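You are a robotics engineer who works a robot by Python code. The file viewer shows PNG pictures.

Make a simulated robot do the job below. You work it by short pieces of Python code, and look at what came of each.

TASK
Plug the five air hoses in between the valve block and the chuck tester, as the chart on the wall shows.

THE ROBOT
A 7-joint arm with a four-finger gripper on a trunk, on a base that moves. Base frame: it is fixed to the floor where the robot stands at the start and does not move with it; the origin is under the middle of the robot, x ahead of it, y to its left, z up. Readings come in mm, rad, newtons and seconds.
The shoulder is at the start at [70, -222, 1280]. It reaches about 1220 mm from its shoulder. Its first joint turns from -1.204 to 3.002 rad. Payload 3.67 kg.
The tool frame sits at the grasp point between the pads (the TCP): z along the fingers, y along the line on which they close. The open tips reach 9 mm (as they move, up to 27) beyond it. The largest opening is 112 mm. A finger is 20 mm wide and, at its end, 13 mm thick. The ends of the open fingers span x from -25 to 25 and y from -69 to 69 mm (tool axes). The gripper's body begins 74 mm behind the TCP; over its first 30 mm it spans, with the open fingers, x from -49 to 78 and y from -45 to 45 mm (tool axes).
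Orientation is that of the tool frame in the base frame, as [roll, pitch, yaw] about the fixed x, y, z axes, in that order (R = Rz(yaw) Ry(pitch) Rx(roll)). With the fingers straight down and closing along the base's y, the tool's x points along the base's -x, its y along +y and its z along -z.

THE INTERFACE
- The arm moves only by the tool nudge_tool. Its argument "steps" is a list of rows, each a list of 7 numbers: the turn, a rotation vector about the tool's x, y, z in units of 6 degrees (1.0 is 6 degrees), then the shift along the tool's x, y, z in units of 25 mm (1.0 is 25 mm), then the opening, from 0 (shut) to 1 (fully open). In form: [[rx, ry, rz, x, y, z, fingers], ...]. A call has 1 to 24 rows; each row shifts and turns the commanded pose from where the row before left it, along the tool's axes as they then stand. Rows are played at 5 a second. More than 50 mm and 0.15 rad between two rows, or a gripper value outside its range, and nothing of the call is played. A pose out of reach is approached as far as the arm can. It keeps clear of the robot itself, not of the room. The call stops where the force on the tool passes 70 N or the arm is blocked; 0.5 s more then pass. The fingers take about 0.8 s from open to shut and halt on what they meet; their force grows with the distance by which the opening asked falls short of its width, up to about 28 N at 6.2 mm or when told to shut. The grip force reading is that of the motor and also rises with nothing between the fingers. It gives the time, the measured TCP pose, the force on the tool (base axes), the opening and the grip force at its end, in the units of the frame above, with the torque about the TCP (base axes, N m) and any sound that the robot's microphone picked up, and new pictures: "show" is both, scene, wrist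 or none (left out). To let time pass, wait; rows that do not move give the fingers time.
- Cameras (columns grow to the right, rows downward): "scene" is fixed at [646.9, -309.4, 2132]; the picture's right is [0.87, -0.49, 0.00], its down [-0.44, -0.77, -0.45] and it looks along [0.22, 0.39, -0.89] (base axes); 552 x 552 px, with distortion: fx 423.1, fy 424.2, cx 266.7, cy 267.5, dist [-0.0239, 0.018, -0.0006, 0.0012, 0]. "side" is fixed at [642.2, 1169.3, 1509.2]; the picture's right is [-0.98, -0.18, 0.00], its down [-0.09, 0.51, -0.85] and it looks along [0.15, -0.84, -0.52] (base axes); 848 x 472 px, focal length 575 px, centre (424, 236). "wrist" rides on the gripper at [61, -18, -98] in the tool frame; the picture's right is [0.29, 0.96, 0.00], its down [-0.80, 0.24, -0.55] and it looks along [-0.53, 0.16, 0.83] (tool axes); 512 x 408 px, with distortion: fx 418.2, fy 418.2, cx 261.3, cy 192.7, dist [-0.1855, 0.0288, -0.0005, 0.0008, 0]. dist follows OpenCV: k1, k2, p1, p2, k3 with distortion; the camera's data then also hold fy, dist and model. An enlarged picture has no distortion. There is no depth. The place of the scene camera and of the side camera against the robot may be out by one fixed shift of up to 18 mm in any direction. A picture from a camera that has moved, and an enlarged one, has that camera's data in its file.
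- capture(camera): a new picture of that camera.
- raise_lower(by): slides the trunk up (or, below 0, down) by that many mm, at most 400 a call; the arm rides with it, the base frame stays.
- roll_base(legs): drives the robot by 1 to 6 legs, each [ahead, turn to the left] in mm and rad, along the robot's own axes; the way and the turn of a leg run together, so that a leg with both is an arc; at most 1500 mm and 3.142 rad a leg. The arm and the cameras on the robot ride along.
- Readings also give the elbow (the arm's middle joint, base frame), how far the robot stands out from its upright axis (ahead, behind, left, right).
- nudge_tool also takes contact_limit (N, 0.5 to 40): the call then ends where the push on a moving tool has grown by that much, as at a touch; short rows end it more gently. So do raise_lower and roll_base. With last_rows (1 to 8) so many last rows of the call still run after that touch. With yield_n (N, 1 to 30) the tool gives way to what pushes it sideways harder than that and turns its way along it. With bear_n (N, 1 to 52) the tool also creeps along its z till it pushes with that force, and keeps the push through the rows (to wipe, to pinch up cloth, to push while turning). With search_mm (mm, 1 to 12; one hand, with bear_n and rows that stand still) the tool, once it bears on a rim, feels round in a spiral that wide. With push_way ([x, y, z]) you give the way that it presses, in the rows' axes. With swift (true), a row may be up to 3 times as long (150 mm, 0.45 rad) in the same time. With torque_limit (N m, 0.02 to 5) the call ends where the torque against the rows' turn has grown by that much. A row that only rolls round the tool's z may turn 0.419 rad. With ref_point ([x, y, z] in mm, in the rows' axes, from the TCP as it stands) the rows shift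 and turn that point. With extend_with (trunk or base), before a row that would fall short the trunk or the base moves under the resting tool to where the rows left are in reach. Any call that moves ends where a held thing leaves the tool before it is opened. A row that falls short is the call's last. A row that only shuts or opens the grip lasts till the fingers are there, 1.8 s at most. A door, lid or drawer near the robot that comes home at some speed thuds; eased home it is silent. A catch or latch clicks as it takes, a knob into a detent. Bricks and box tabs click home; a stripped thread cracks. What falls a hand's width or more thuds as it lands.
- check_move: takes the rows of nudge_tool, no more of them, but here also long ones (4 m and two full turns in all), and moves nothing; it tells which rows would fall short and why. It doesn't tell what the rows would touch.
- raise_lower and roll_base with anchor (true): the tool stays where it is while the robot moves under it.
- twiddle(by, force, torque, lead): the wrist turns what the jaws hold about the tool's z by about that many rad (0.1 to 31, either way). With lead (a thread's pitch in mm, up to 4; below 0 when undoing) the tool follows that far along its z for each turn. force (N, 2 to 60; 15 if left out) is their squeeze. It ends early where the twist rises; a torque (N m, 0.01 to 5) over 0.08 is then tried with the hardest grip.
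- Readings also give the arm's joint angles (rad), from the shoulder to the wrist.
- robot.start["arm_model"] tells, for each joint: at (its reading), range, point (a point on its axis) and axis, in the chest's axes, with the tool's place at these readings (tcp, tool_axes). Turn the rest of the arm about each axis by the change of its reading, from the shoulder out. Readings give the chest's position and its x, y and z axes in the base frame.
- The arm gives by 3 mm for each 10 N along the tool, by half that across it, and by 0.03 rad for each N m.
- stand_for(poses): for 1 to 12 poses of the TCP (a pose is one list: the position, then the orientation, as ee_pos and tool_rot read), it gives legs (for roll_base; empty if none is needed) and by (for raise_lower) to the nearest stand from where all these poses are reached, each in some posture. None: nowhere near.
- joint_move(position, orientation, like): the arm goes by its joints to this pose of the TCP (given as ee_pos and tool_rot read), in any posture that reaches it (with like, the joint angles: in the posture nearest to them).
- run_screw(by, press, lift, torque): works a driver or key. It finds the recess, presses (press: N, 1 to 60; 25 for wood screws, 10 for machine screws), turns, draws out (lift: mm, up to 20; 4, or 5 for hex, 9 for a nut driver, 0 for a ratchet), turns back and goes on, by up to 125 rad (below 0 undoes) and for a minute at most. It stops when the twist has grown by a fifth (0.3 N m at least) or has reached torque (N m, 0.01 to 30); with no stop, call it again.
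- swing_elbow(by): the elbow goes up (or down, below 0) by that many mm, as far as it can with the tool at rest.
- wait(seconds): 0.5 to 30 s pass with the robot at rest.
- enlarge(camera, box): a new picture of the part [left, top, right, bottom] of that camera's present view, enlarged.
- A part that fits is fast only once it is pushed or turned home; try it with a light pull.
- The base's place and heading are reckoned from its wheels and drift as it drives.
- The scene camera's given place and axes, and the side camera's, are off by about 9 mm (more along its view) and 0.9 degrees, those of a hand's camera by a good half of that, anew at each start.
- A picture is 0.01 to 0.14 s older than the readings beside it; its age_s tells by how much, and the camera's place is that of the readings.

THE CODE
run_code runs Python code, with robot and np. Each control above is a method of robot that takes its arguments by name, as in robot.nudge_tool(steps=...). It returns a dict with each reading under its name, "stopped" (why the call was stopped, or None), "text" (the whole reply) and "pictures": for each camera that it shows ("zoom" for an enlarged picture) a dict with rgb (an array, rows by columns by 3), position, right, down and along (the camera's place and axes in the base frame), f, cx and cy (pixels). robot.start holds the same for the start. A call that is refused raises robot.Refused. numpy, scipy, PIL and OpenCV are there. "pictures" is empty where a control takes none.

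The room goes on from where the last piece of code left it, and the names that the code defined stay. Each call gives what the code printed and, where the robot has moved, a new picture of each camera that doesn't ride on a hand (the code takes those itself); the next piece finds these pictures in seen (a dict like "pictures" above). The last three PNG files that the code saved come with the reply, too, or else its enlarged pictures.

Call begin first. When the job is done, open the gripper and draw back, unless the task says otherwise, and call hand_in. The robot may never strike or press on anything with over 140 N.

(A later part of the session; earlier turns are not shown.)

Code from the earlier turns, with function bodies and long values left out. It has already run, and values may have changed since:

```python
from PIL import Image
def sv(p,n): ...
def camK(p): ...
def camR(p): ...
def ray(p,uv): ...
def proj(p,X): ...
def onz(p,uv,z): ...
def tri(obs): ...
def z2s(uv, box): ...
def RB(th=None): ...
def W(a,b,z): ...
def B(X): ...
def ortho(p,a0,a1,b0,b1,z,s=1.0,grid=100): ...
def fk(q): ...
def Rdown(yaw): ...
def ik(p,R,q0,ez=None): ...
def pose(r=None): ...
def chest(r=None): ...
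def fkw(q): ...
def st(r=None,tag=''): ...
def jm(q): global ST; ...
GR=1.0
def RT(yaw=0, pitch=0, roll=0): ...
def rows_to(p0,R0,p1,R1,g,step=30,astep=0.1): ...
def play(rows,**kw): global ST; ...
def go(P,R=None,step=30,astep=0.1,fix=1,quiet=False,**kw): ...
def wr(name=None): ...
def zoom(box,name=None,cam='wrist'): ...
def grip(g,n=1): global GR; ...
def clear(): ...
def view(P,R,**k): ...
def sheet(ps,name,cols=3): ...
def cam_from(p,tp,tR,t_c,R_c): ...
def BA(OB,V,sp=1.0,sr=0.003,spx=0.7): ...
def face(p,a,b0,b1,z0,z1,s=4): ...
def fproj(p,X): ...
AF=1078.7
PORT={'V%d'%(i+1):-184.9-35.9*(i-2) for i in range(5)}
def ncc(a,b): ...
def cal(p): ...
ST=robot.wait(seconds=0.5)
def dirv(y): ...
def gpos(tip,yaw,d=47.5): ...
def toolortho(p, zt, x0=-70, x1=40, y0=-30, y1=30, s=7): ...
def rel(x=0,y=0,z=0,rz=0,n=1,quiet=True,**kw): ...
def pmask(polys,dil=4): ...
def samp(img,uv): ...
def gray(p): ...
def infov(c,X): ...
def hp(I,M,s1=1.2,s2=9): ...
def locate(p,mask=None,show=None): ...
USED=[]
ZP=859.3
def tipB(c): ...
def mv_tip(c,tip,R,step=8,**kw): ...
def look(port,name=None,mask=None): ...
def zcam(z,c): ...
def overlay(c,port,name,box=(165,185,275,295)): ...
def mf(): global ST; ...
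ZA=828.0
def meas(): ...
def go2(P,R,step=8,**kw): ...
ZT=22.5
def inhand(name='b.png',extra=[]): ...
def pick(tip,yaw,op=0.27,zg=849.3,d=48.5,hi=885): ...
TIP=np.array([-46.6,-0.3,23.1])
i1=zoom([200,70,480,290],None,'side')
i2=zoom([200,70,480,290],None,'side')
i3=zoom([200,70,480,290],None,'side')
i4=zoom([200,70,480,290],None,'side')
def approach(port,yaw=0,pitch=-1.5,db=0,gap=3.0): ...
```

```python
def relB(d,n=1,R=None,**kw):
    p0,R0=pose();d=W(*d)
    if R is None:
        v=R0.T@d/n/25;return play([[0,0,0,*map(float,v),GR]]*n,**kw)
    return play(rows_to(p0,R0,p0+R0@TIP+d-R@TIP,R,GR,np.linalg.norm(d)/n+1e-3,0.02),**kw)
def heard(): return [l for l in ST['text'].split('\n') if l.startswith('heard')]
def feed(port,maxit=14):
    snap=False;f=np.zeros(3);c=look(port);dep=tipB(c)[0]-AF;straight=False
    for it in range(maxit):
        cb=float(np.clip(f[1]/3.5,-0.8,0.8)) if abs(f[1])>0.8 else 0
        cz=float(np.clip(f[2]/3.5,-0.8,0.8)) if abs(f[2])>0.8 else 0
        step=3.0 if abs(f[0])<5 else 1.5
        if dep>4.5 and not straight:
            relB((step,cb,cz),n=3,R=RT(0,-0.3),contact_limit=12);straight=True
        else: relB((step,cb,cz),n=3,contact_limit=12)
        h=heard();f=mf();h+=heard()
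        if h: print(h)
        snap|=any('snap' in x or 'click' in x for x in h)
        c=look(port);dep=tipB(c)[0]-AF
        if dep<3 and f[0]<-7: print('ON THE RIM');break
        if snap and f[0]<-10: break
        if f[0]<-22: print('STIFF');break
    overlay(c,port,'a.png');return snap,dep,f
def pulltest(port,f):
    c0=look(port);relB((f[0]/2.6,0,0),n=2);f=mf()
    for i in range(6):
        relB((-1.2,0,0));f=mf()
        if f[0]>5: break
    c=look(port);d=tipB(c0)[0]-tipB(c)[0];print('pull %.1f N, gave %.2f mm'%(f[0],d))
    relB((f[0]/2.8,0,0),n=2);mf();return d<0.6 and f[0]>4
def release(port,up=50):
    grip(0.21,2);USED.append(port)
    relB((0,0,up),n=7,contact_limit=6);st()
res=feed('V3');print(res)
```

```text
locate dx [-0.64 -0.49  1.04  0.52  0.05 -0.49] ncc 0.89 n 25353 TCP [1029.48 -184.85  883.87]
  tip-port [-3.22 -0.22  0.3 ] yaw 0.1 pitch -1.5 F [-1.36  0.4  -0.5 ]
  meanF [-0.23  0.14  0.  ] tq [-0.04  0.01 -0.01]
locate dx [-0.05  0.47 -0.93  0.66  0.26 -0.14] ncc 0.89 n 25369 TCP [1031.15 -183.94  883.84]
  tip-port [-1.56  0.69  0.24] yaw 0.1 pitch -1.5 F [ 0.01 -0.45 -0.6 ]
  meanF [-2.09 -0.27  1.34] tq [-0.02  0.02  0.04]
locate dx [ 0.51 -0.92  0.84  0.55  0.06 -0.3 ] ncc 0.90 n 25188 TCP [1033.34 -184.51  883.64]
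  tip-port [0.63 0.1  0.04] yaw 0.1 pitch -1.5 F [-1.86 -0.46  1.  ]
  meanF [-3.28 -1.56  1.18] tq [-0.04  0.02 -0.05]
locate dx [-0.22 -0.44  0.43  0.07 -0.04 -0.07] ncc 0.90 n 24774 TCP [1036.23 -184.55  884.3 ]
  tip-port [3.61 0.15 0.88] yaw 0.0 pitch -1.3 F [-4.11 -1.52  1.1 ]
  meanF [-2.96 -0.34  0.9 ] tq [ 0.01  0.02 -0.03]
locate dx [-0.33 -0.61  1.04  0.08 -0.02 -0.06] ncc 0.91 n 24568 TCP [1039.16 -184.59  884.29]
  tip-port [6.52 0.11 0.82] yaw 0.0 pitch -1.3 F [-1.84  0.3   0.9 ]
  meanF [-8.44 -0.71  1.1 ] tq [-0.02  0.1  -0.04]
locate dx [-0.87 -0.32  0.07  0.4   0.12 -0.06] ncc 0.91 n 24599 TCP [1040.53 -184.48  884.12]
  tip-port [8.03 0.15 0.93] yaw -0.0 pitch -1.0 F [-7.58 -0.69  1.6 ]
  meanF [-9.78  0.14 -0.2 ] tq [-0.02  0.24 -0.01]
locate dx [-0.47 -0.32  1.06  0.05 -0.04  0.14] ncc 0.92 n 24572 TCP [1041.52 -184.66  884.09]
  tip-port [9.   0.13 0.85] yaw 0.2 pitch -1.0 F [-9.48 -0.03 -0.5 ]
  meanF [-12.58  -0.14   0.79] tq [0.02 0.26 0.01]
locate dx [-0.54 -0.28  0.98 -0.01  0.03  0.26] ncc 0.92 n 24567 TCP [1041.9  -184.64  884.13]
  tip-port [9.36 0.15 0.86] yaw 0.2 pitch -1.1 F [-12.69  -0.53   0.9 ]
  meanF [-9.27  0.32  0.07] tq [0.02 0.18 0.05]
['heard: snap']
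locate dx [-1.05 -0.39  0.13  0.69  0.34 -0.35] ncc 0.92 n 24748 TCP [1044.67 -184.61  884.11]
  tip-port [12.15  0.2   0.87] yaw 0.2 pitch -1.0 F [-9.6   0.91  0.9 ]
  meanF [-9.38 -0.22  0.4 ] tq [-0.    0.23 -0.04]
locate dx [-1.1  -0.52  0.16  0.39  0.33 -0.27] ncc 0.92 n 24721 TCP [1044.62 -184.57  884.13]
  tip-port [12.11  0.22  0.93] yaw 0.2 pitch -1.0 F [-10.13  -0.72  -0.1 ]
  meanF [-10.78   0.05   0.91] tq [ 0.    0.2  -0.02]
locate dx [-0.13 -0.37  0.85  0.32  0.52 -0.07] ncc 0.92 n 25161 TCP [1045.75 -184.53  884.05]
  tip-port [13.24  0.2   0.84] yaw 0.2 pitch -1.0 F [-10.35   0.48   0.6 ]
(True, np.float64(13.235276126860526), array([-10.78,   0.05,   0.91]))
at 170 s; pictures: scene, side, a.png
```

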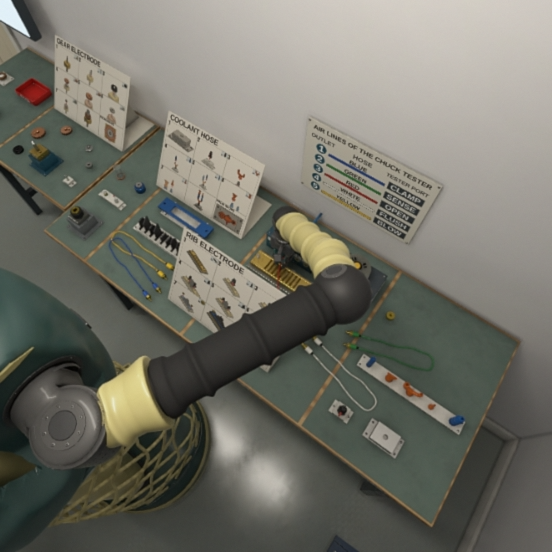

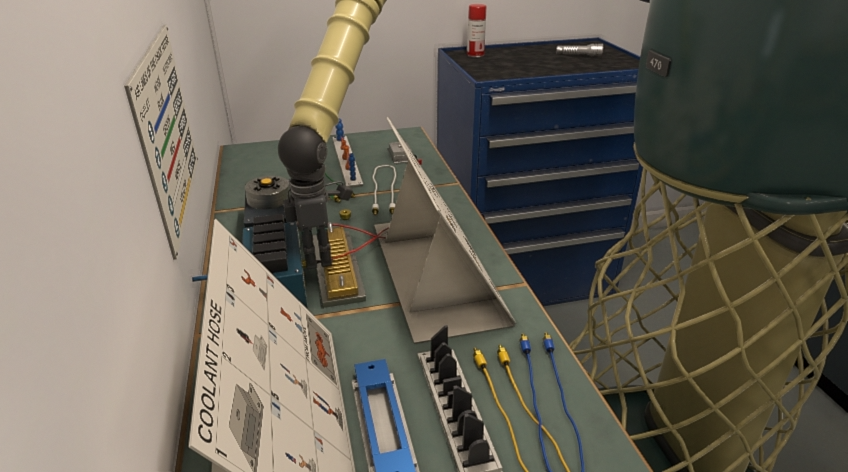

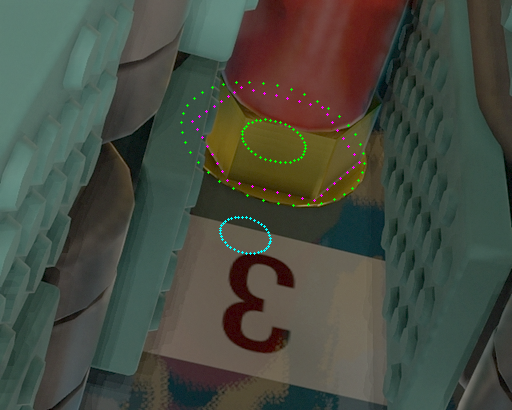

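```python
def seat(port):
    for i in range(6):
        relB((1.3,0,0),n=2);f=mf();c=look(port)
        if f[0]<-16.5: break
    return f,c
f,c=seat('V3');overlay(c,'V3','a.png')
ok=pulltest('V3',f);print(ok)
if ok:
    release('V3')
    go((1030,-260,1000),RT(0),fix=0,quiet=True);grip(1.0)
    w1=cal(wr())
    go((1000,-480,1040),RT(30),fix=0,quiet=True)
    go((960,-560,960),RT(105),fix=0)
    w2=cal(wr())
    sheet([w1,w2],'b.png',2)
    Image.fromarray(ortho(w2,910,1020,-600,-470,ZA,6,10)).save('c.png')
```

```text
meanF [-17.95   0.01   3.19] tq [-0.02  0.21 -0.02]
locate dx [-0.11 -0.4   0.75  0.46  0.07 -0.31] ncc 0.92 n 25283 TCP [1045.91 -184.52  884.01]
  tip-port [13.39  0.18  0.78] yaw 0.1 pitch -1.0 F [-17.7    0.79   3.5 ]
locate dx [-0.11 -0.4   0.74  0.43  0.07 -0.31] ncc 0.92 n 25275 TCP [1045.91 -184.52  884.  ]
  tip-port [13.39  0.17  0.77] yaw 0.1 pitch -1.0 F [-17.7    0.79   3.5 ]
  meanF [-0.07  0.89 -2.23] tq [0.02 0.08 0.02]
  meanF [ 3.37  1.07 -2.59] tq [0.03 0.03 0.03]
  meanF [ 5.23  0.42 -1.18] tq [ 0.01 -0.1   0.03]
locate dx [-0.24 -0.45  0.31  0.37 -0.03 -0.28] ncc 0.91 n 25288 TCP [1045.56 -184.54  883.36]
  tip-port [13.41  0.16  0.87] yaw 0.1 pitch -0.1 F [ 5.74  0.99 -1.3 ]
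pull 5.2 N, gave -0.02 mm
  meanF [ 2.59  0.99 -2.12] tq [-0.01  0.    0.  ]
True
 t 175.9 B [1044.61 -185.18  882.6 ] yaw 0.2 zax [-0.01 -0.   -1.  ] F [-0.06  0.58 -0.7 ] w 23.2 gf 0.1 q [ 1.69  0.48  0.81  1.57 -1.43 -0.88  0.95] elb [ 803. -469. 1409.] stop None
    ['mean force: [0.78, 0.55, -0.51]', "joints allow a turn about the tool's z of: [2.094, -3.84]"]
 t 178.3 B [1043.5  -183.78  933.4 ] yaw 0.2 zax [-0.01 -0.   -1.  ] F [-0.01  0.22  1.4 ] w 23.2 gf 0.1 q [ 1.75  0.51  0.84  1.62 -1.41 -0.93  0.96] elb [ 795. -478. 1440.] stop None
    ["joints allow a turn about the tool's z of: [2.094, -3.84]"]
 t 180.4 B [1033.62 -262.71  999.7 ] yaw 0.1 zax [ 0.   -0.01 -1.  ] F [ 0.27 -0.13 -0.2 ] w 112.0 gf 0.0 q [ 1.88  0.66  0.81  1.71 -1.38 -0.99  0.86] elb [ 743. -542. 1483.] stop None
    ['mean force: [-0.06, 0.01, 0.13]', "joints allow a turn about the tool's z of: [3.665, -3.84]"]
 t 186.7 B [ 962.62 -561.    960.1 ] yaw 105.0 zax [-0. -0. -1.] F [0.29 0.64 0.3 ] w 112.0 gf 0.1 q [ 1.87  1.11  0.75  1.65 -1.47 -1.02 -1.41] elb [ 574. -695. 1435.] stop None
    ["joints allow a turn about the tool's z of: [4.363, -1.571]"]
at 187 s; pictures: scene, side, a.png, b.png, c.png
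```

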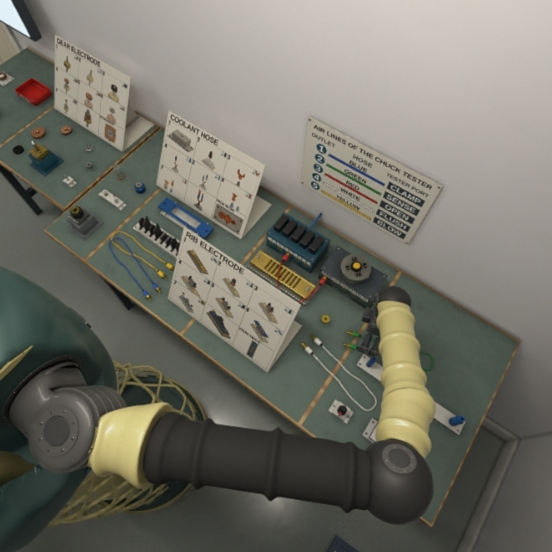

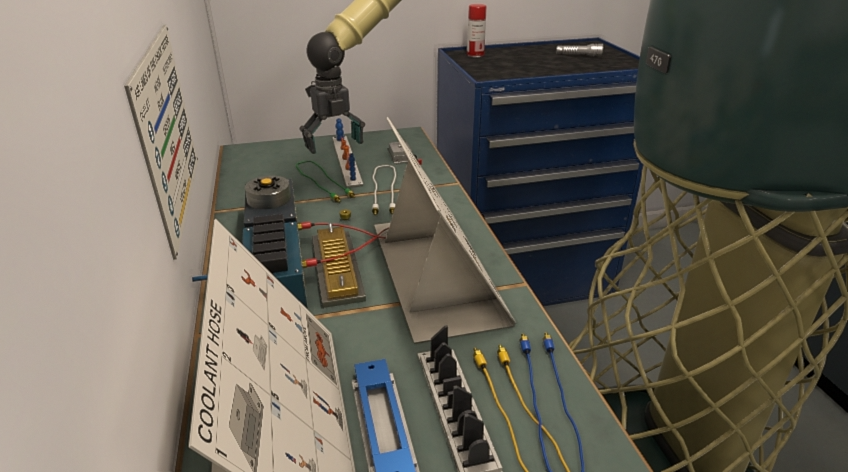

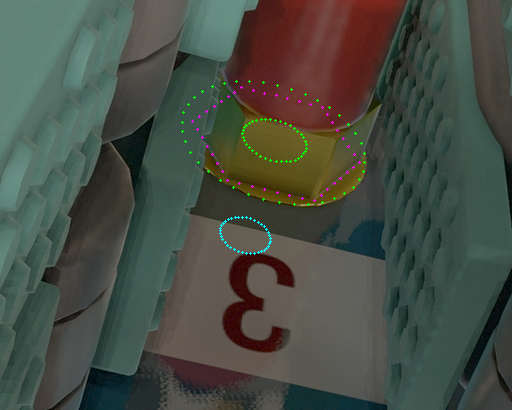

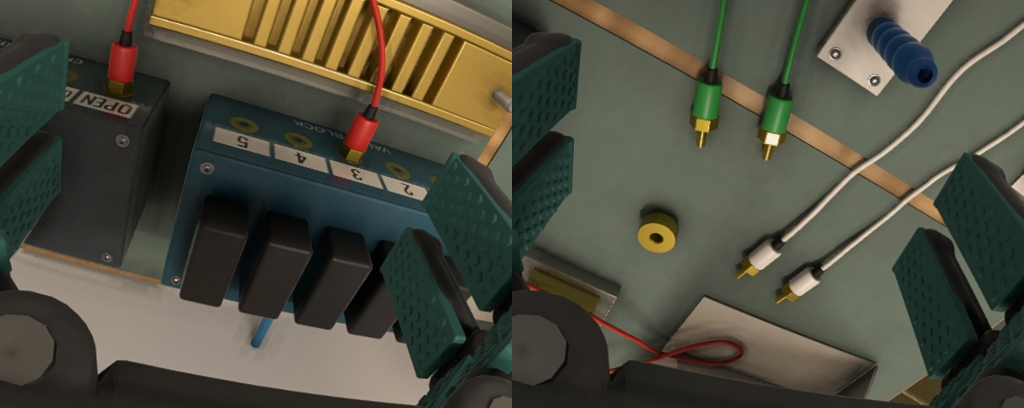

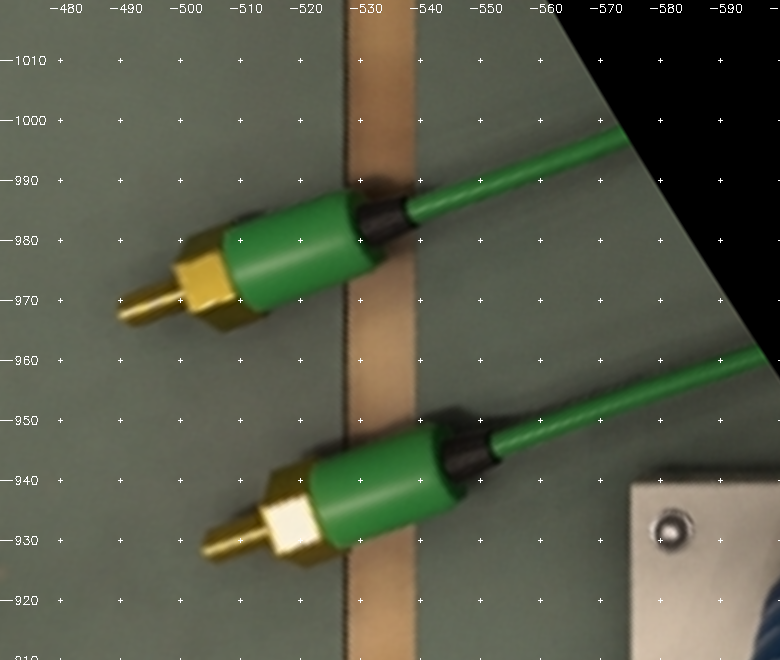

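```python
def st(r=None,tag=''):
    r=r or ST;p,R=pose(r);Rb=RB().T@R
    yaw=np.degrees(np.arctan2(-Rb[1,0],-Rb[0,0]))
    print(tag,'t',r['t'],'B',B(p).round(1),'yaw %.1f'%yaw,'F',B(r['force']).round(1),'w',r['grip_width'],'gf',r['grasp_force'],'q',np.array(r['joint angles']),'elb',B(r['elbow']).round(),'stop',r['stopped'],heard())
_play=play
def play(rows,**kw):
    global ST
    for i in range(0,len(rows),24):
        ST=robot.nudge_tool(steps=rows[i:i+24],**kw)
        if heard(): print('   >>',heard())
        if ST['stopped']: print('STOPPED',ST['stopped']);return False
    return True
grip(0.27)
go((984,-536,930),RT(109),fix=0,quiet=True)
pick((968.2,-490.3),109,d=49.5)
```

```text
t 187.7 B [ 962.9 -561.3  960. ] yaw 104.9 F [-0.5  0.6 -0.1] w 30.1 gf 0.1 q [ 1.87  1.11  0.75  1.65 -1.46 -1.01 -1.41] elb [ 574. -695. 1435.] stop None []
 t 191.7 B [ 983.9 -537.5  849.4] yaw 108.8 F [ 0.3 -0.5  0.3] w 30.1 gf 0.2 q [ 1.69  0.96  0.73  1.52 -1.45 -0.84 -1.45] elb [ 646. -657. 1391.] stop None []
 t 192.5 B [ 983.4 -537.4  849.7] yaw 108.8 F [-0.5  0.1 -0.7] w 17.5 gf 28.1 q [ 1.69  0.96  0.73  1.52 -1.45 -0.84 -1.45] elb [ 644. -657. 1388.] stop None []
 t 193.5 B [ 984.1 -538.1  873. ] yaw 108.8 F [-0.3  0.7 -0.4] w 17.5 gf 28.2 q [ 1.74  0.98  0.72  1.55 -1.44 -0.87 -1.45] elb [ 636. -662. 1401.] stop None []
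at 194 s; pictures: scene, side, b.png
```

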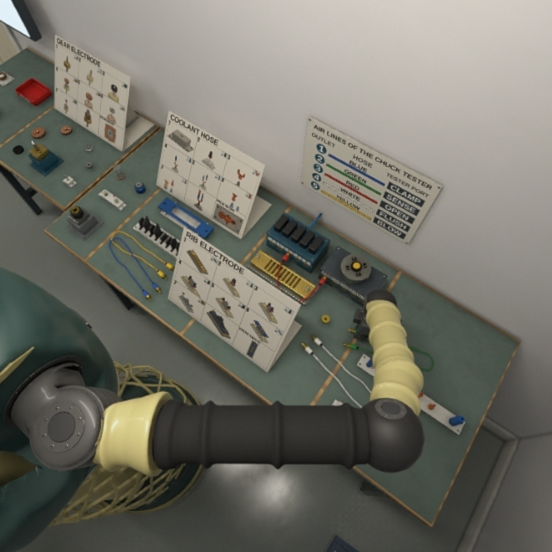

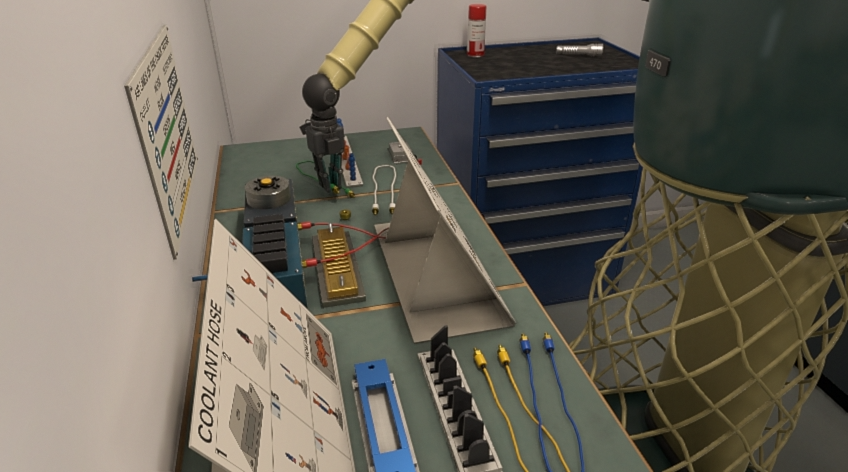

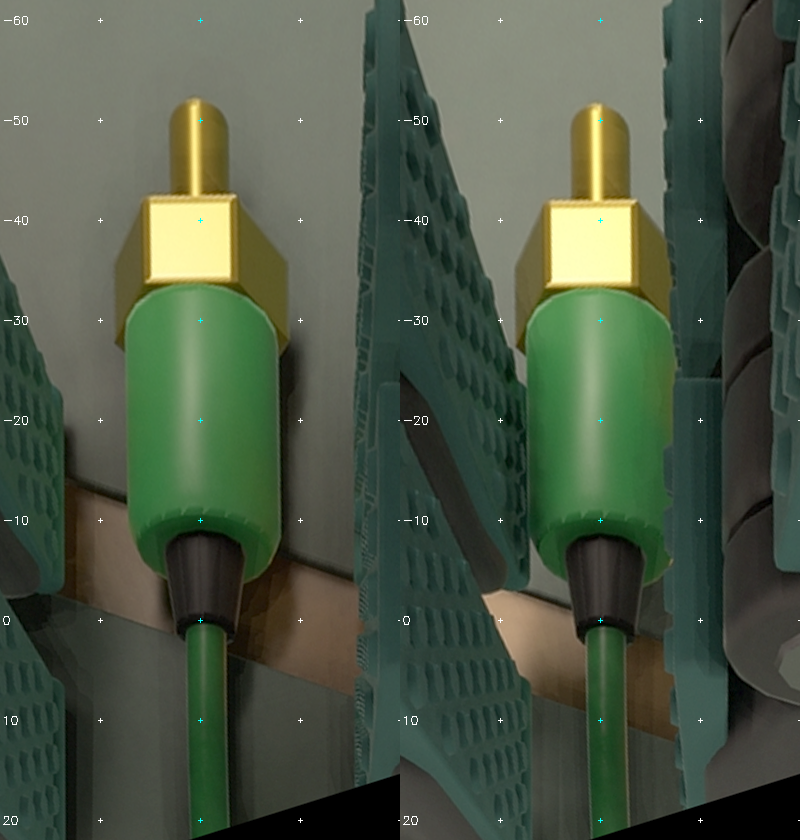

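```python
TIP=np.array([-50.0,0.0,22.8])
go((1000,-520,950),RT(90),step=20,fix=0,quiet=True)
go((1020,-460,960),RT(20),step=15,astep=0.08,fix=0,quiet=True)
go((1023,-444,920),RT(0),step=15,fix=0)
zoom([200,110,420,260],'b.png','side')
c=approach('T4',pitch=-0.5)
```

```text
t 200.3 B [1023.1 -444.4  919. ] yaw 0.2 F [ 0.1 -0.6  0.4] w 17.5 gf 28.1 q [ 1.87  0.79  0.58  1.59 -1.31 -0.81  0.56] elb [ 702. -599. 1469.] stop None []
locate dx [ 0.39  1.06  1.33 -0.09 -0.08  0.5 ] ncc 0.95 n 11234 TCP [1022.99 -443.16  919.99]
  tip-port [-5.57  1.21 38.18] yaw 0.2 pitch 0.3 F [ 0.06 -0.58  0.4 ]
locate dx [ 0.73  0.19  0.28 -1.04  0.06  0.42] ncc 0.98 n 9904 TCP [1024.58 -445.55  896.63]
  tip-port [-4.44 -1.27 13.84] yaw 0.2 pitch -0.8 F [-0.27 -0.1  -0.2 ]
locate dx [ 0.06  0.1   1.37 -1.63  0.47  0.27] ncc 0.97 n 12372 TCP [1024.52 -444.1   883.58]
  tip-port [-4.33 -0.08  1.14] yaw -0.2 pitch -0.4 F [-0.13 -0.27 -0.8 ]
locate dx [ 0.08  0.19  0.36 -0.84  0.49 -0.03] ncc 0.97 n 12784 TCP [1025.58 -443.38  882.5 ]
  tip-port [-3.33  0.65 -0.04] yaw -0.2 pitch -0.5 F [-0.64  0.29 -0.7 ]
locate dx [ 0.72  0.39  0.73 -0.92  0.25  0.03] ncc 0.97 n 12609 TCP [1025.97 -444.13  882.89]
  tip-port [-2.92  0.49  0.36] yaw 0.4 pitch -0.5 F [-0.48  0.88  0.6 ]
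locate dx [ 0.43  0.4   0.69 -0.96  0.21  0.03] ncc 0.97 n 12417 TCP [1027.12 -444.1   883.54]
  tip-port [-1.65 -0.19  1.28] yaw -0.2 pitch -0.2 F [-0.2  -0.68  1.1 ]
  meanF [-0.18  0.06 -0.05] tq [ 0.02 -0.01  0.02]
 t 205.6 B [1026.  -444.8  882.4] yaw -0.3 F [1.1 0.4 0.4] w 17.5 gf 28.0 q [ 1.79  0.76  0.59  1.53 -1.3  -0.78  0.55] elb [ 715. -589. 1443.] stop None []
at 206 s; pictures: scene, side, b.png, a.png
```

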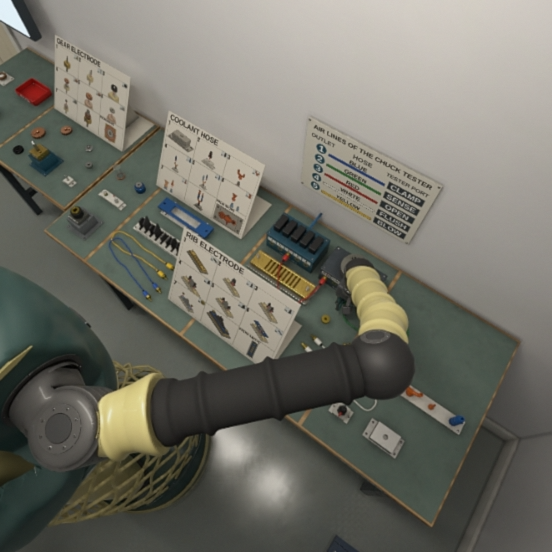

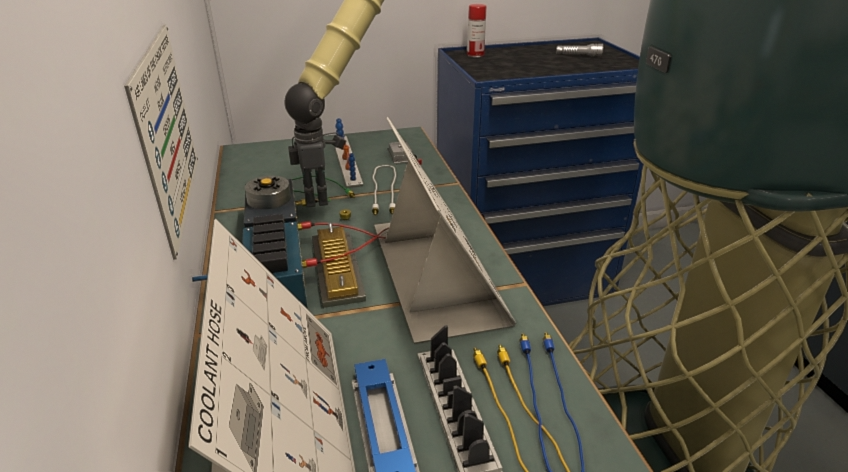

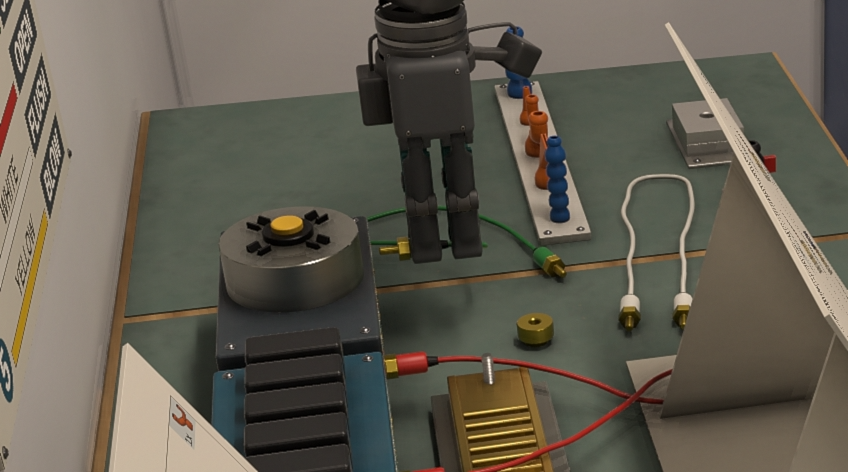

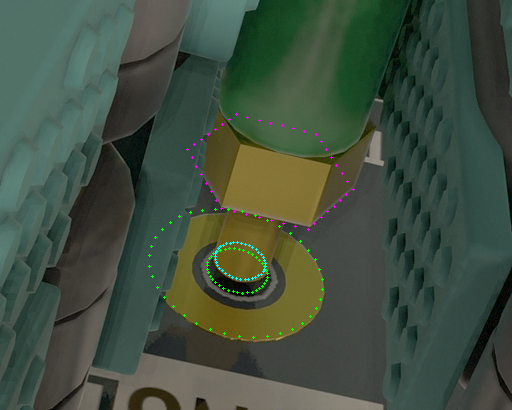

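```python
def feed(port,maxit=16):
    snap=False;f=np.zeros(3);c=look(port);e=tipB(c)-[AF,PORT[port],ZP+0.2];dep=e[0];straight=False
    for it in range(maxit):
        cb=float(np.clip(f[1]/3.5,-0.8,0.8)) if abs(f[1])>0.8 else 0
        cz=float(np.clip(f[2]/3.5,-0.8,0.8)) if abs(f[2])>0.8 else 0
        if dep<0 and np.linalg.norm(f)<1.2: cb,cz=-0.8*e[1],-0.8*e[2]
        step=2.5 if dep<0 else 3.0 if abs(f[0])<5 else 1.8
        if dep>4.5 and not straight:
            relB((step,cb,cz),n=3,R=RT(0,0),contact_limit=12);straight=True
        else: relB((step,cb,cz),n=3,contact_limit=12)
        h=heard();f=mf();h+=heard()
        snap|=any('snap' in x or 'click' in x for x in h)
        c=look(port);e=tipB(c)-[AF,PORT[port],ZP+0.2];dep=e[0]
        if dep<3 and f[0]<-7: print('ON THE RIM');break
        if snap and f[0]<-16.5: break
        if f[0]<-24: print('STIFF');break
    overlay(c,port,'a.png');return snap,dep,f
def finish(port):
    snap,dep,f=feed(port);print('snap',snap,'depth',dep)
    if not(snap and dep>12.3): return False
    ok=pulltest(port,f);print('held',ok)
    if ok: release(port)
    return ok
import io,contextlib
_locate=locate
def locate(p,mask=None,show=None):
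    s=io.StringIO()
    with contextlib.redirect_stdout(s): c=_locate(p,mask,show)
    t=s.getvalue()
    if float(t.split('ncc')[1].split()[0])<0.8: print(t.strip())
    return c
if finish('T4'):
    go((1000,-480,990),RT(30),fix=0,quiet=True);grip(0.7)
    go((960,-560,950),RT(110),fix=0)
    w2=cal(wr('b.png'))
    Image.fromarray(ortho(w2,900,1020,-610,-470,ZA,6,10)).save('c.png')
```

```text
tip-port [-1.79 -0.21  1.29] yaw -0.2 pitch -0.2 F [1.06 0.39 0.4 ]
  meanF [ 0.02  0.21 -0.47] tq [-0.02 -0.01  0.04]
  tip-port [ 0.49  0.53 -0.63] yaw -0.2 pitch -0.2 F [ 0.23 -0.22  0.2 ]
  meanF [0.07 2.08 0.85] tq [ 0.07 -0.08  0.1 ]
  tip-port [3.06 0.09 0.13] yaw 0.2 pitch -0.2 F [0.38 2.03 1.  ]
  meanF [-2.87  2.54 -0.16] tq [0.02 0.04 0.13]
  tip-port [3.93 0.13 0.09] yaw 0.1 pitch -0.6 F [-2.45  2.56 -0.5 ]
  meanF [-3.43  0.01 -0.4 ] tq [0.01 0.11 0.01]
  tip-port [7.24 0.18 0.25] yaw -0.2 pitch -0.6 F [-3.43 -0.51  1.  ]
  meanF [-6.6  -0.07  1.57] tq [-0.01  0.04  0.05]
  tip-port [8.4  0.15 0.31] yaw -0.1 pitch -0.3 F [-6.72  0.24  1.5 ]
  meanF [-9.33  0.46  0.87] tq [0.03 0.15 0.03]
  tip-port [9.18 0.17 0.29] yaw -0.2 pitch -0.5 F [-9.9   0.27  1.6 ]
  meanF [-12.06   0.77   1.62] tq [0.02 0.22 0.06]
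  tip-port [10.2   0.19  0.23] yaw -0.1 pitch -0.6 F [-12.65   0.99   0.7 ]
   >> ['heard: snap']
  meanF [-9.35  1.08 -0.99] tq [0.01 0.26 0.07]
  tip-port [13.35  0.27  0.17] yaw -0.0 pitch -0.6 F [-9.65  0.82 -0.2 ]
  meanF [-11.04   0.81   1.83] tq [0.03 0.2  0.04]
  tip-port [14.37  0.27  0.16] yaw -0.1 pitch -0.6 F [-10.04   0.67   1.3 ]
  meanF [-17.11   0.73   0.34] tq [0.03 0.3  0.  ]
  tip-port [14.48  0.34  0.09] yaw -0.1 pitch -0.8 F [-17.36  -0.14   0.7 ]
snap True depth 14.483380035917435
  tip-port [14.49  0.34  0.09] yaw -0.1 pitch -0.8 F [-17.36  -0.14   0.7 ]
  meanF [ 0.77 -1.03 -1.94] tq [-0.05  0.11 -0.03]
  meanF [ 5.65 -1.33 -3.97] tq [-0.04  0.06 -0.06]
  tip-port [14.43  0.36  0.24] yaw -0.2 pitch -0.1 F [ 5.67 -1.07 -4.5 ]
pull 5.7 N, gave 0.06 mm
  meanF [-1.37 -2.02 -3.12] tq [-0.02  0.16 -0.09]
held True
 t 224.7 B [1043.1 -444.7  881.4] yaw -0.3 F [ 0.5  0.2 -0.3] w 23.1 gf 0.1 q [ 1.79  0.74  0.6   1.49 -1.26 -0.79  0.51] elb [ 723. -580. 1436.] stop None []
 t 227.1 B [1044.8 -444.9  932.2] yaw 0.2 F [-0.4 -0.1 -0.4] w 23.1 gf 0.2 q [ 1.89  0.77  0.59  1.55 -1.24 -0.84  0.5 ] elb [ 709. -590. 1465.] stop None []
 t 229.6 B [ 998.7 -478.8  990.8] yaw 29.8 F [ 0.   0.3 -0.8] w 78.0 gf 0.0 q [ 2.    0.9   0.57  1.68 -1.33 -0.92  0.01] elb [ 646. -639. 1499.] stop None []
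 t 232.9 B [ 959.7 -557.9  949.6] yaw 109.9 F [-0.5 -0.1  0.7] w 78.0 gf 0.1 q [ 1.94  1.06  0.61  1.65 -1.41 -0.93 -1.5 ] elb [ 591. -684. 1452.] stop None []
at 233 s; pictures: scene, side, a.png, b.png, c.png
```

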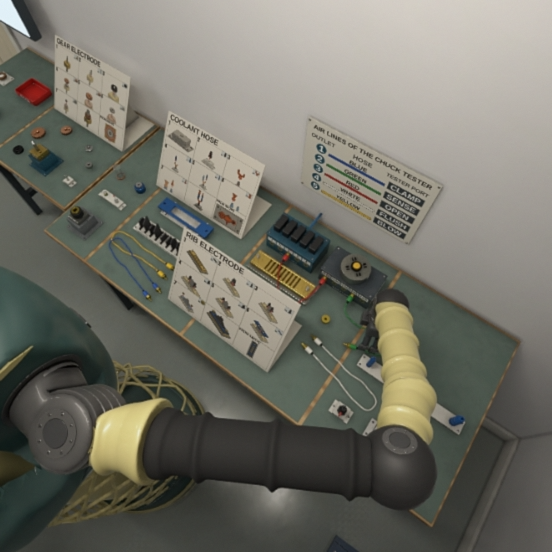

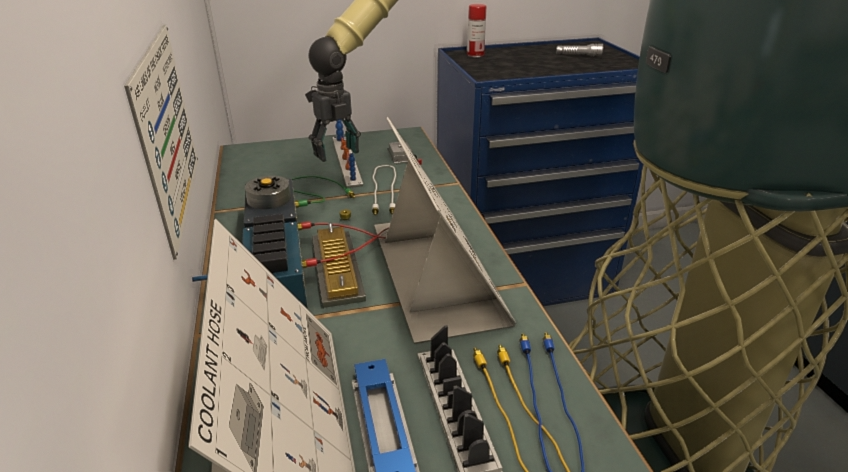

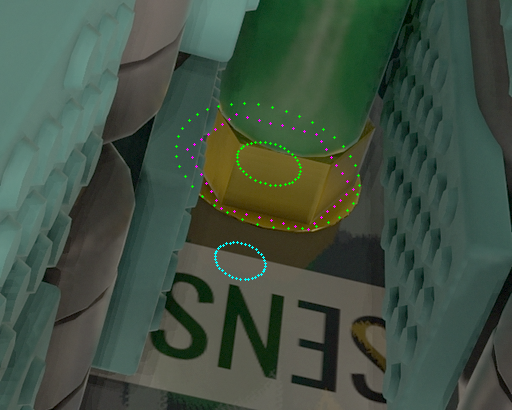

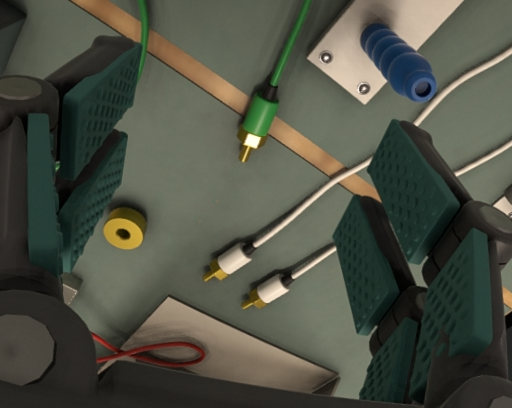

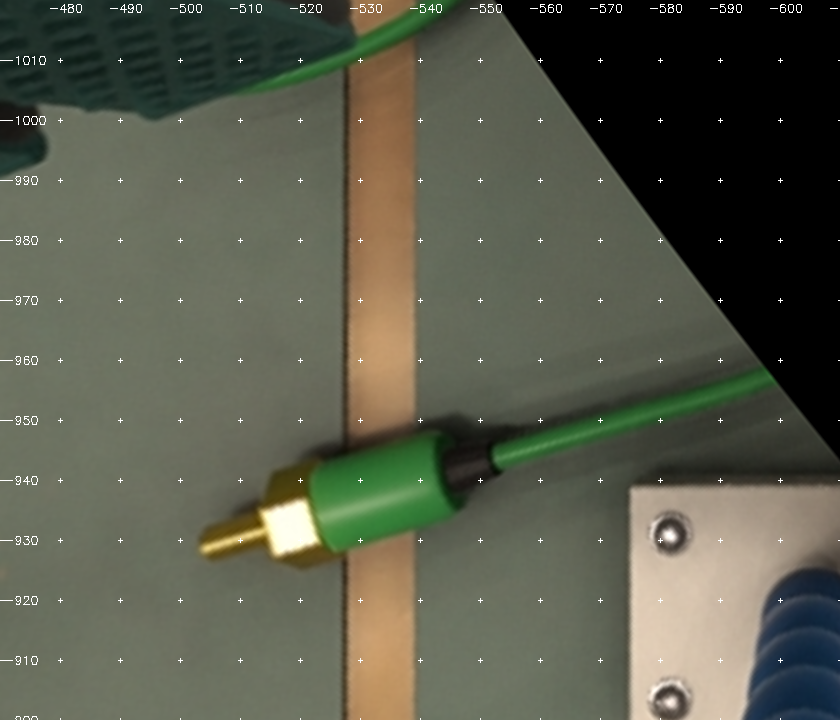

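```python
grip(0.27)
g=gpos((929.2,-504.0),106.6,18.5)
go((*g,890),RT(106.6),fix=0,quiet=True)
ok=go2((*g,849.5),RT(106.6),contact_limit=5);st()
w0=wr()
if ok:
    grip(0.0,2);relB((0,0,12),n=2)
    go((950,-497,861),RT(100),step=8,fix=0,quiet=True)
    go2((950,-497,850.5),RT(100),step=4,contact_limit=4);st()
    grip(0.27,2);relB((0,0,45),n=4)
    go((955,-535,900),RT(100),fix=0,quiet=True)
    w2=cal(wr());sheet([w0,w2],'a.png',2)
    Image.fromarray(ortho(w2,900,1000,-580,-450,ZA,6,10)).save('c.png')
```

```text
 t 233.6 B [ 959.1 -558.5  949.7] yaw 109.9 F [-0.   0.2 -0.5] w 30.2 gf 0.1 q [ 1.94  1.06  0.61  1.65 -1.41 -0.93 -1.5 ] elb [ 587. -687. 1452.] stop None []
 t 236.8 B [ 934.  -520.1  846.8] yaw 106.8 F [ 0.  -0.4  0. ] w 30.2 gf 0.0 q [ 1.79  0.98  0.58  1.66 -1.49 -0.76 -1.31] elb [ 632. -662. 1412.] stop None []
 t 237.5 B [ 935.5 -520.   848.3] yaw 106.7 F [-0.5  0.1  0.2] w 17.7 gf 27.6 q [ 1.8   0.98  0.58  1.67 -1.5  -0.76 -1.3 ] elb [ 633. -664. 1415.] stop None []
 t 240.4 B [ 948.9 -498.2  850.5] yaw 99.7 F [ 0.1  0.4 -0.7] w 17.7 gf 27.4 q [ 1.79  0.92  0.57  1.65 -1.47 -0.74 -1.16] elb [ 656. -646. 1421.] stop None []
 t 241.2 B [ 948.9 -498.7  850.1] yaw 99.7 F [ 0.2  0.4 -0.4] w 29.9 gf 0.1 q [ 1.79  0.92  0.57  1.65 -1.47 -0.74 -1.16] elb [ 655. -644. 1424.] stop None []
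at 243 s; pictures: scene, side, a.png, c.png
```

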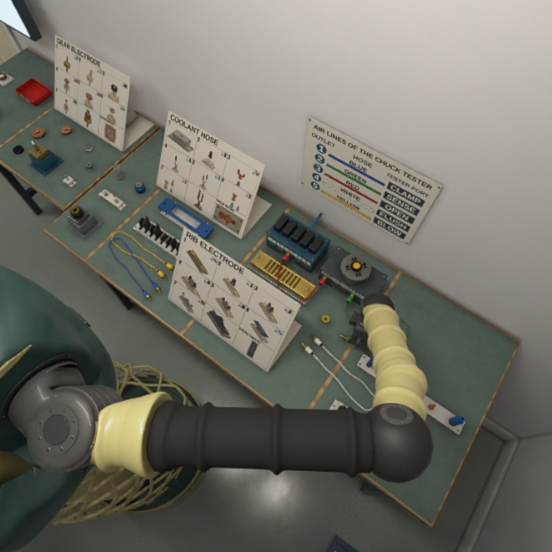

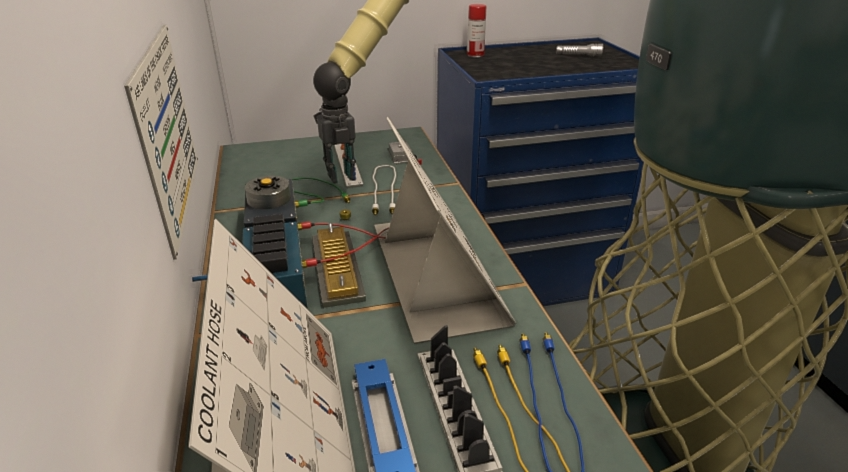

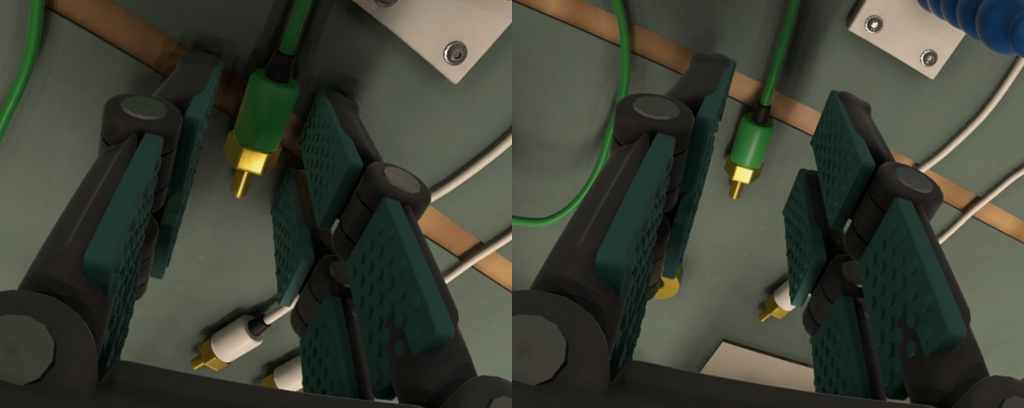

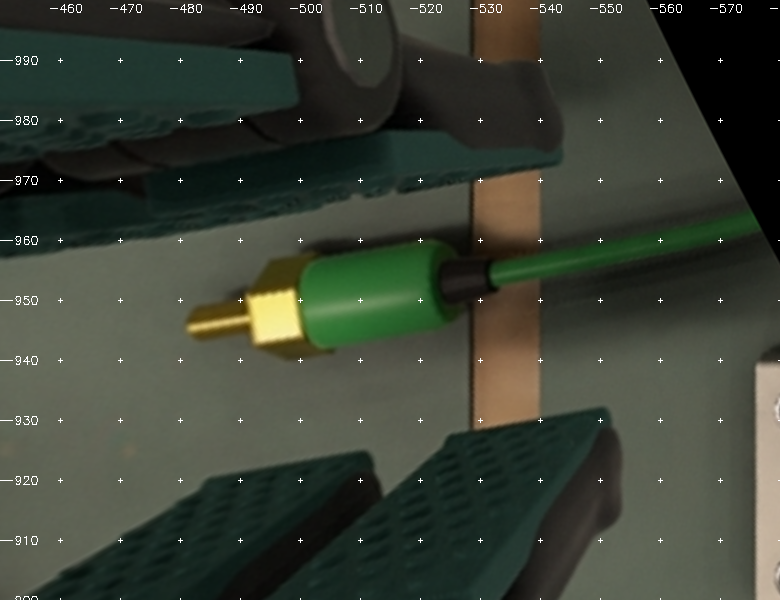

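```python
def pick(tip,yaw,op=0.27,zg=849.3,d=49,hi=885,pitch=0):
    g=gpos(tip,yaw,d)
    if abs(GR-op)>0.01: grip(op)
    go((*g,hi),RT(yaw,pitch),fix=0,quiet=True)
    ok=go2((*g,zg+5),RT(yaw,pitch),contact_limit=5)
    ok=ok and go2((*g,zg),RT(yaw,pitch),step=3,contact_limit=5);st();z0=meas()['P'][2]
    im0=toolortho(zoom((160,90,330,290)),ZT,-62,22,-20,20,10)
    if not ok:
        sheet([im0],'b.png',1);return False
    grip(0.0,2);z1=meas()['P'][2];print('grasp z',z0,z1,'-> tip z',(z0+z1)/2-826.8)
    rel(z=-25,n=3,quiet=False)
    inhand('b.png',[im0]);return True
pick((946,-481.9),99.4)
```

```text
t 246.6 B [ 952.7 -531.9  850.5] yaw 99.4 F [-0.2  0.4 -0.9] w 29.9 gf 0.1 q [ 1.77  0.96  0.58  1.6  -1.45 -0.75 -1.23] elb [ 642. -657. 1417.] stop None []
 t 247.4 B [ 952.7 -530.1  851.1] yaw 98.9 F [-0.3 -0.9  0.8] w 17.3 gf 27.2 q [ 1.77  0.95  0.58  1.6  -1.44 -0.75 -1.23] elb [ 640. -656. 1419.] stop None []
grasp z 850.35688033402 850.9300741161026 -> tip z 23.843477225061406
 t 248.5 B [ 954.1 -530.5  874.9] yaw 98.9 F [-0.8 -0.2  0.2] w 17.3 gf 27.7 q [ 1.8   0.98  0.61  1.63 -1.46 -0.8  -1.22] elb [ 631. -663. 1428.] stop None []
at 248 s; pictures: scene, side, b.png
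```

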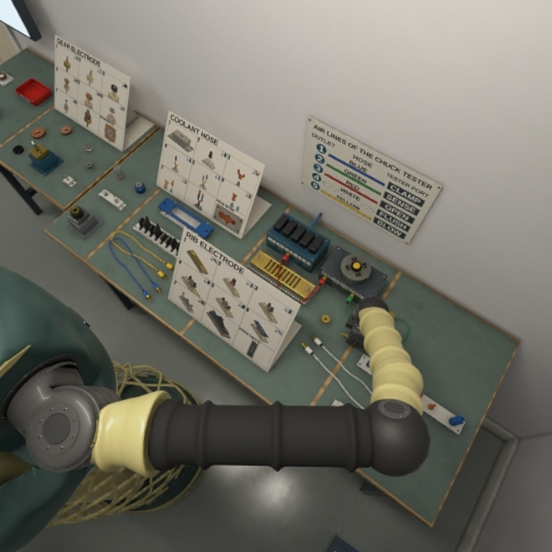

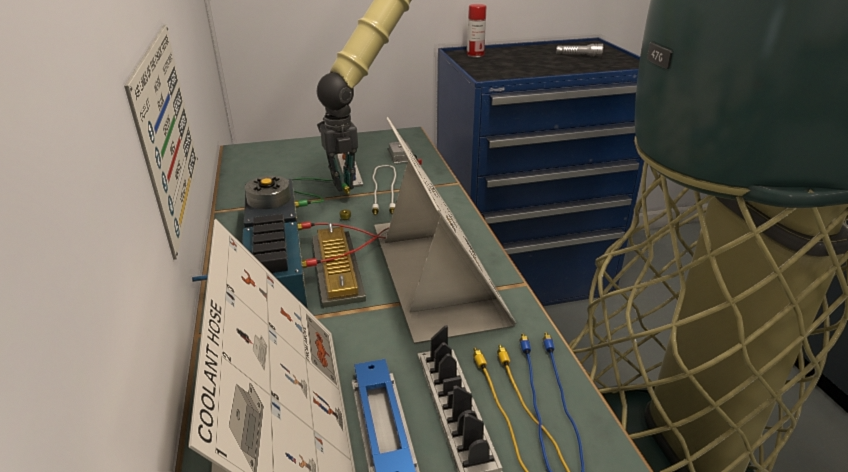

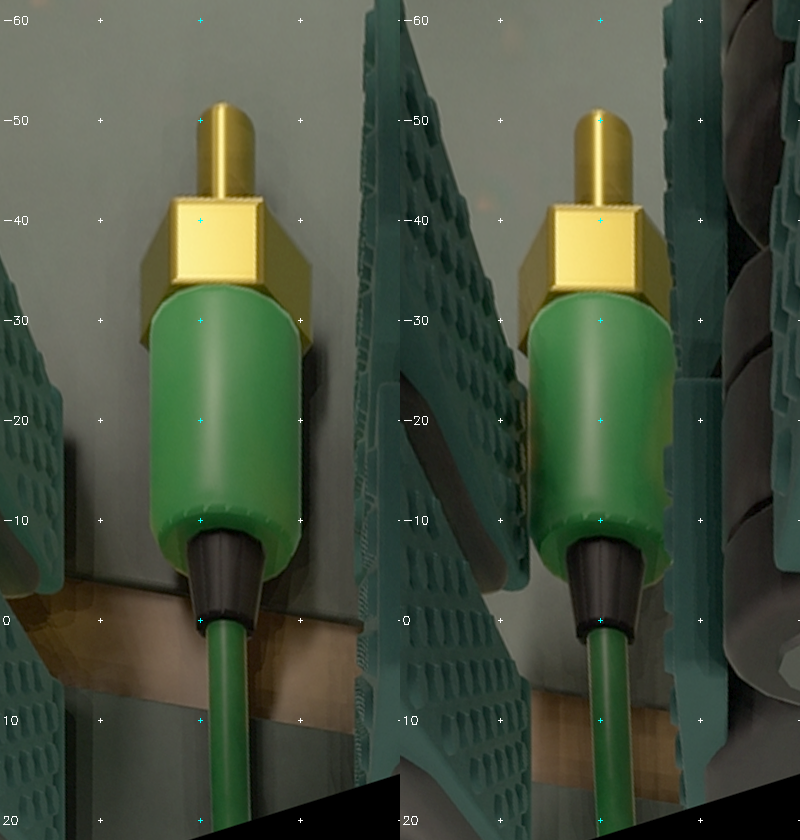

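```python
def settip(sil,y,z):
    global TIP
    TIP=np.array([sil+2.3-0.93*(z-22.5),y,z]);print(TIP)
def sz(): return zoom([200,70,480,290],None,'side')
settip(-51.1,-0.2,23.7)
go((1000,-510,1050),RT(90),step=20,fix=0,quiet=True);i1=sz()
go((1060,-330,1120),RT(70),step=20,fix=0,quiet=True);i2=sz()
go((1060,-190,1050),RT(30),step=20,fix=0,quiet=True);i3=sz()
go((1025,-149,985),RT(0),step=15,fix=0,quiet=True)
go((1023,-149,925),RT(0),step=15,fix=0);print(clear());i4=sz()
sheet([i1,i2,i3,i4],'a.png',2)
w=wr('b.png')
```

```text
[-49.92  -0.2   23.7 ]
 t 259.5 B [1024.  -146.4  926.1] yaw -0.1 F [0.8 0.2 0. ] w 17.3 gf 28.2 q [ 1.9   0.3   0.55  1.67 -1.18 -0.67  0.97] elb [ 818. -380. 1513.] stop None []
172
at 259 s; pictures: scene, side, a.png, b.png
```

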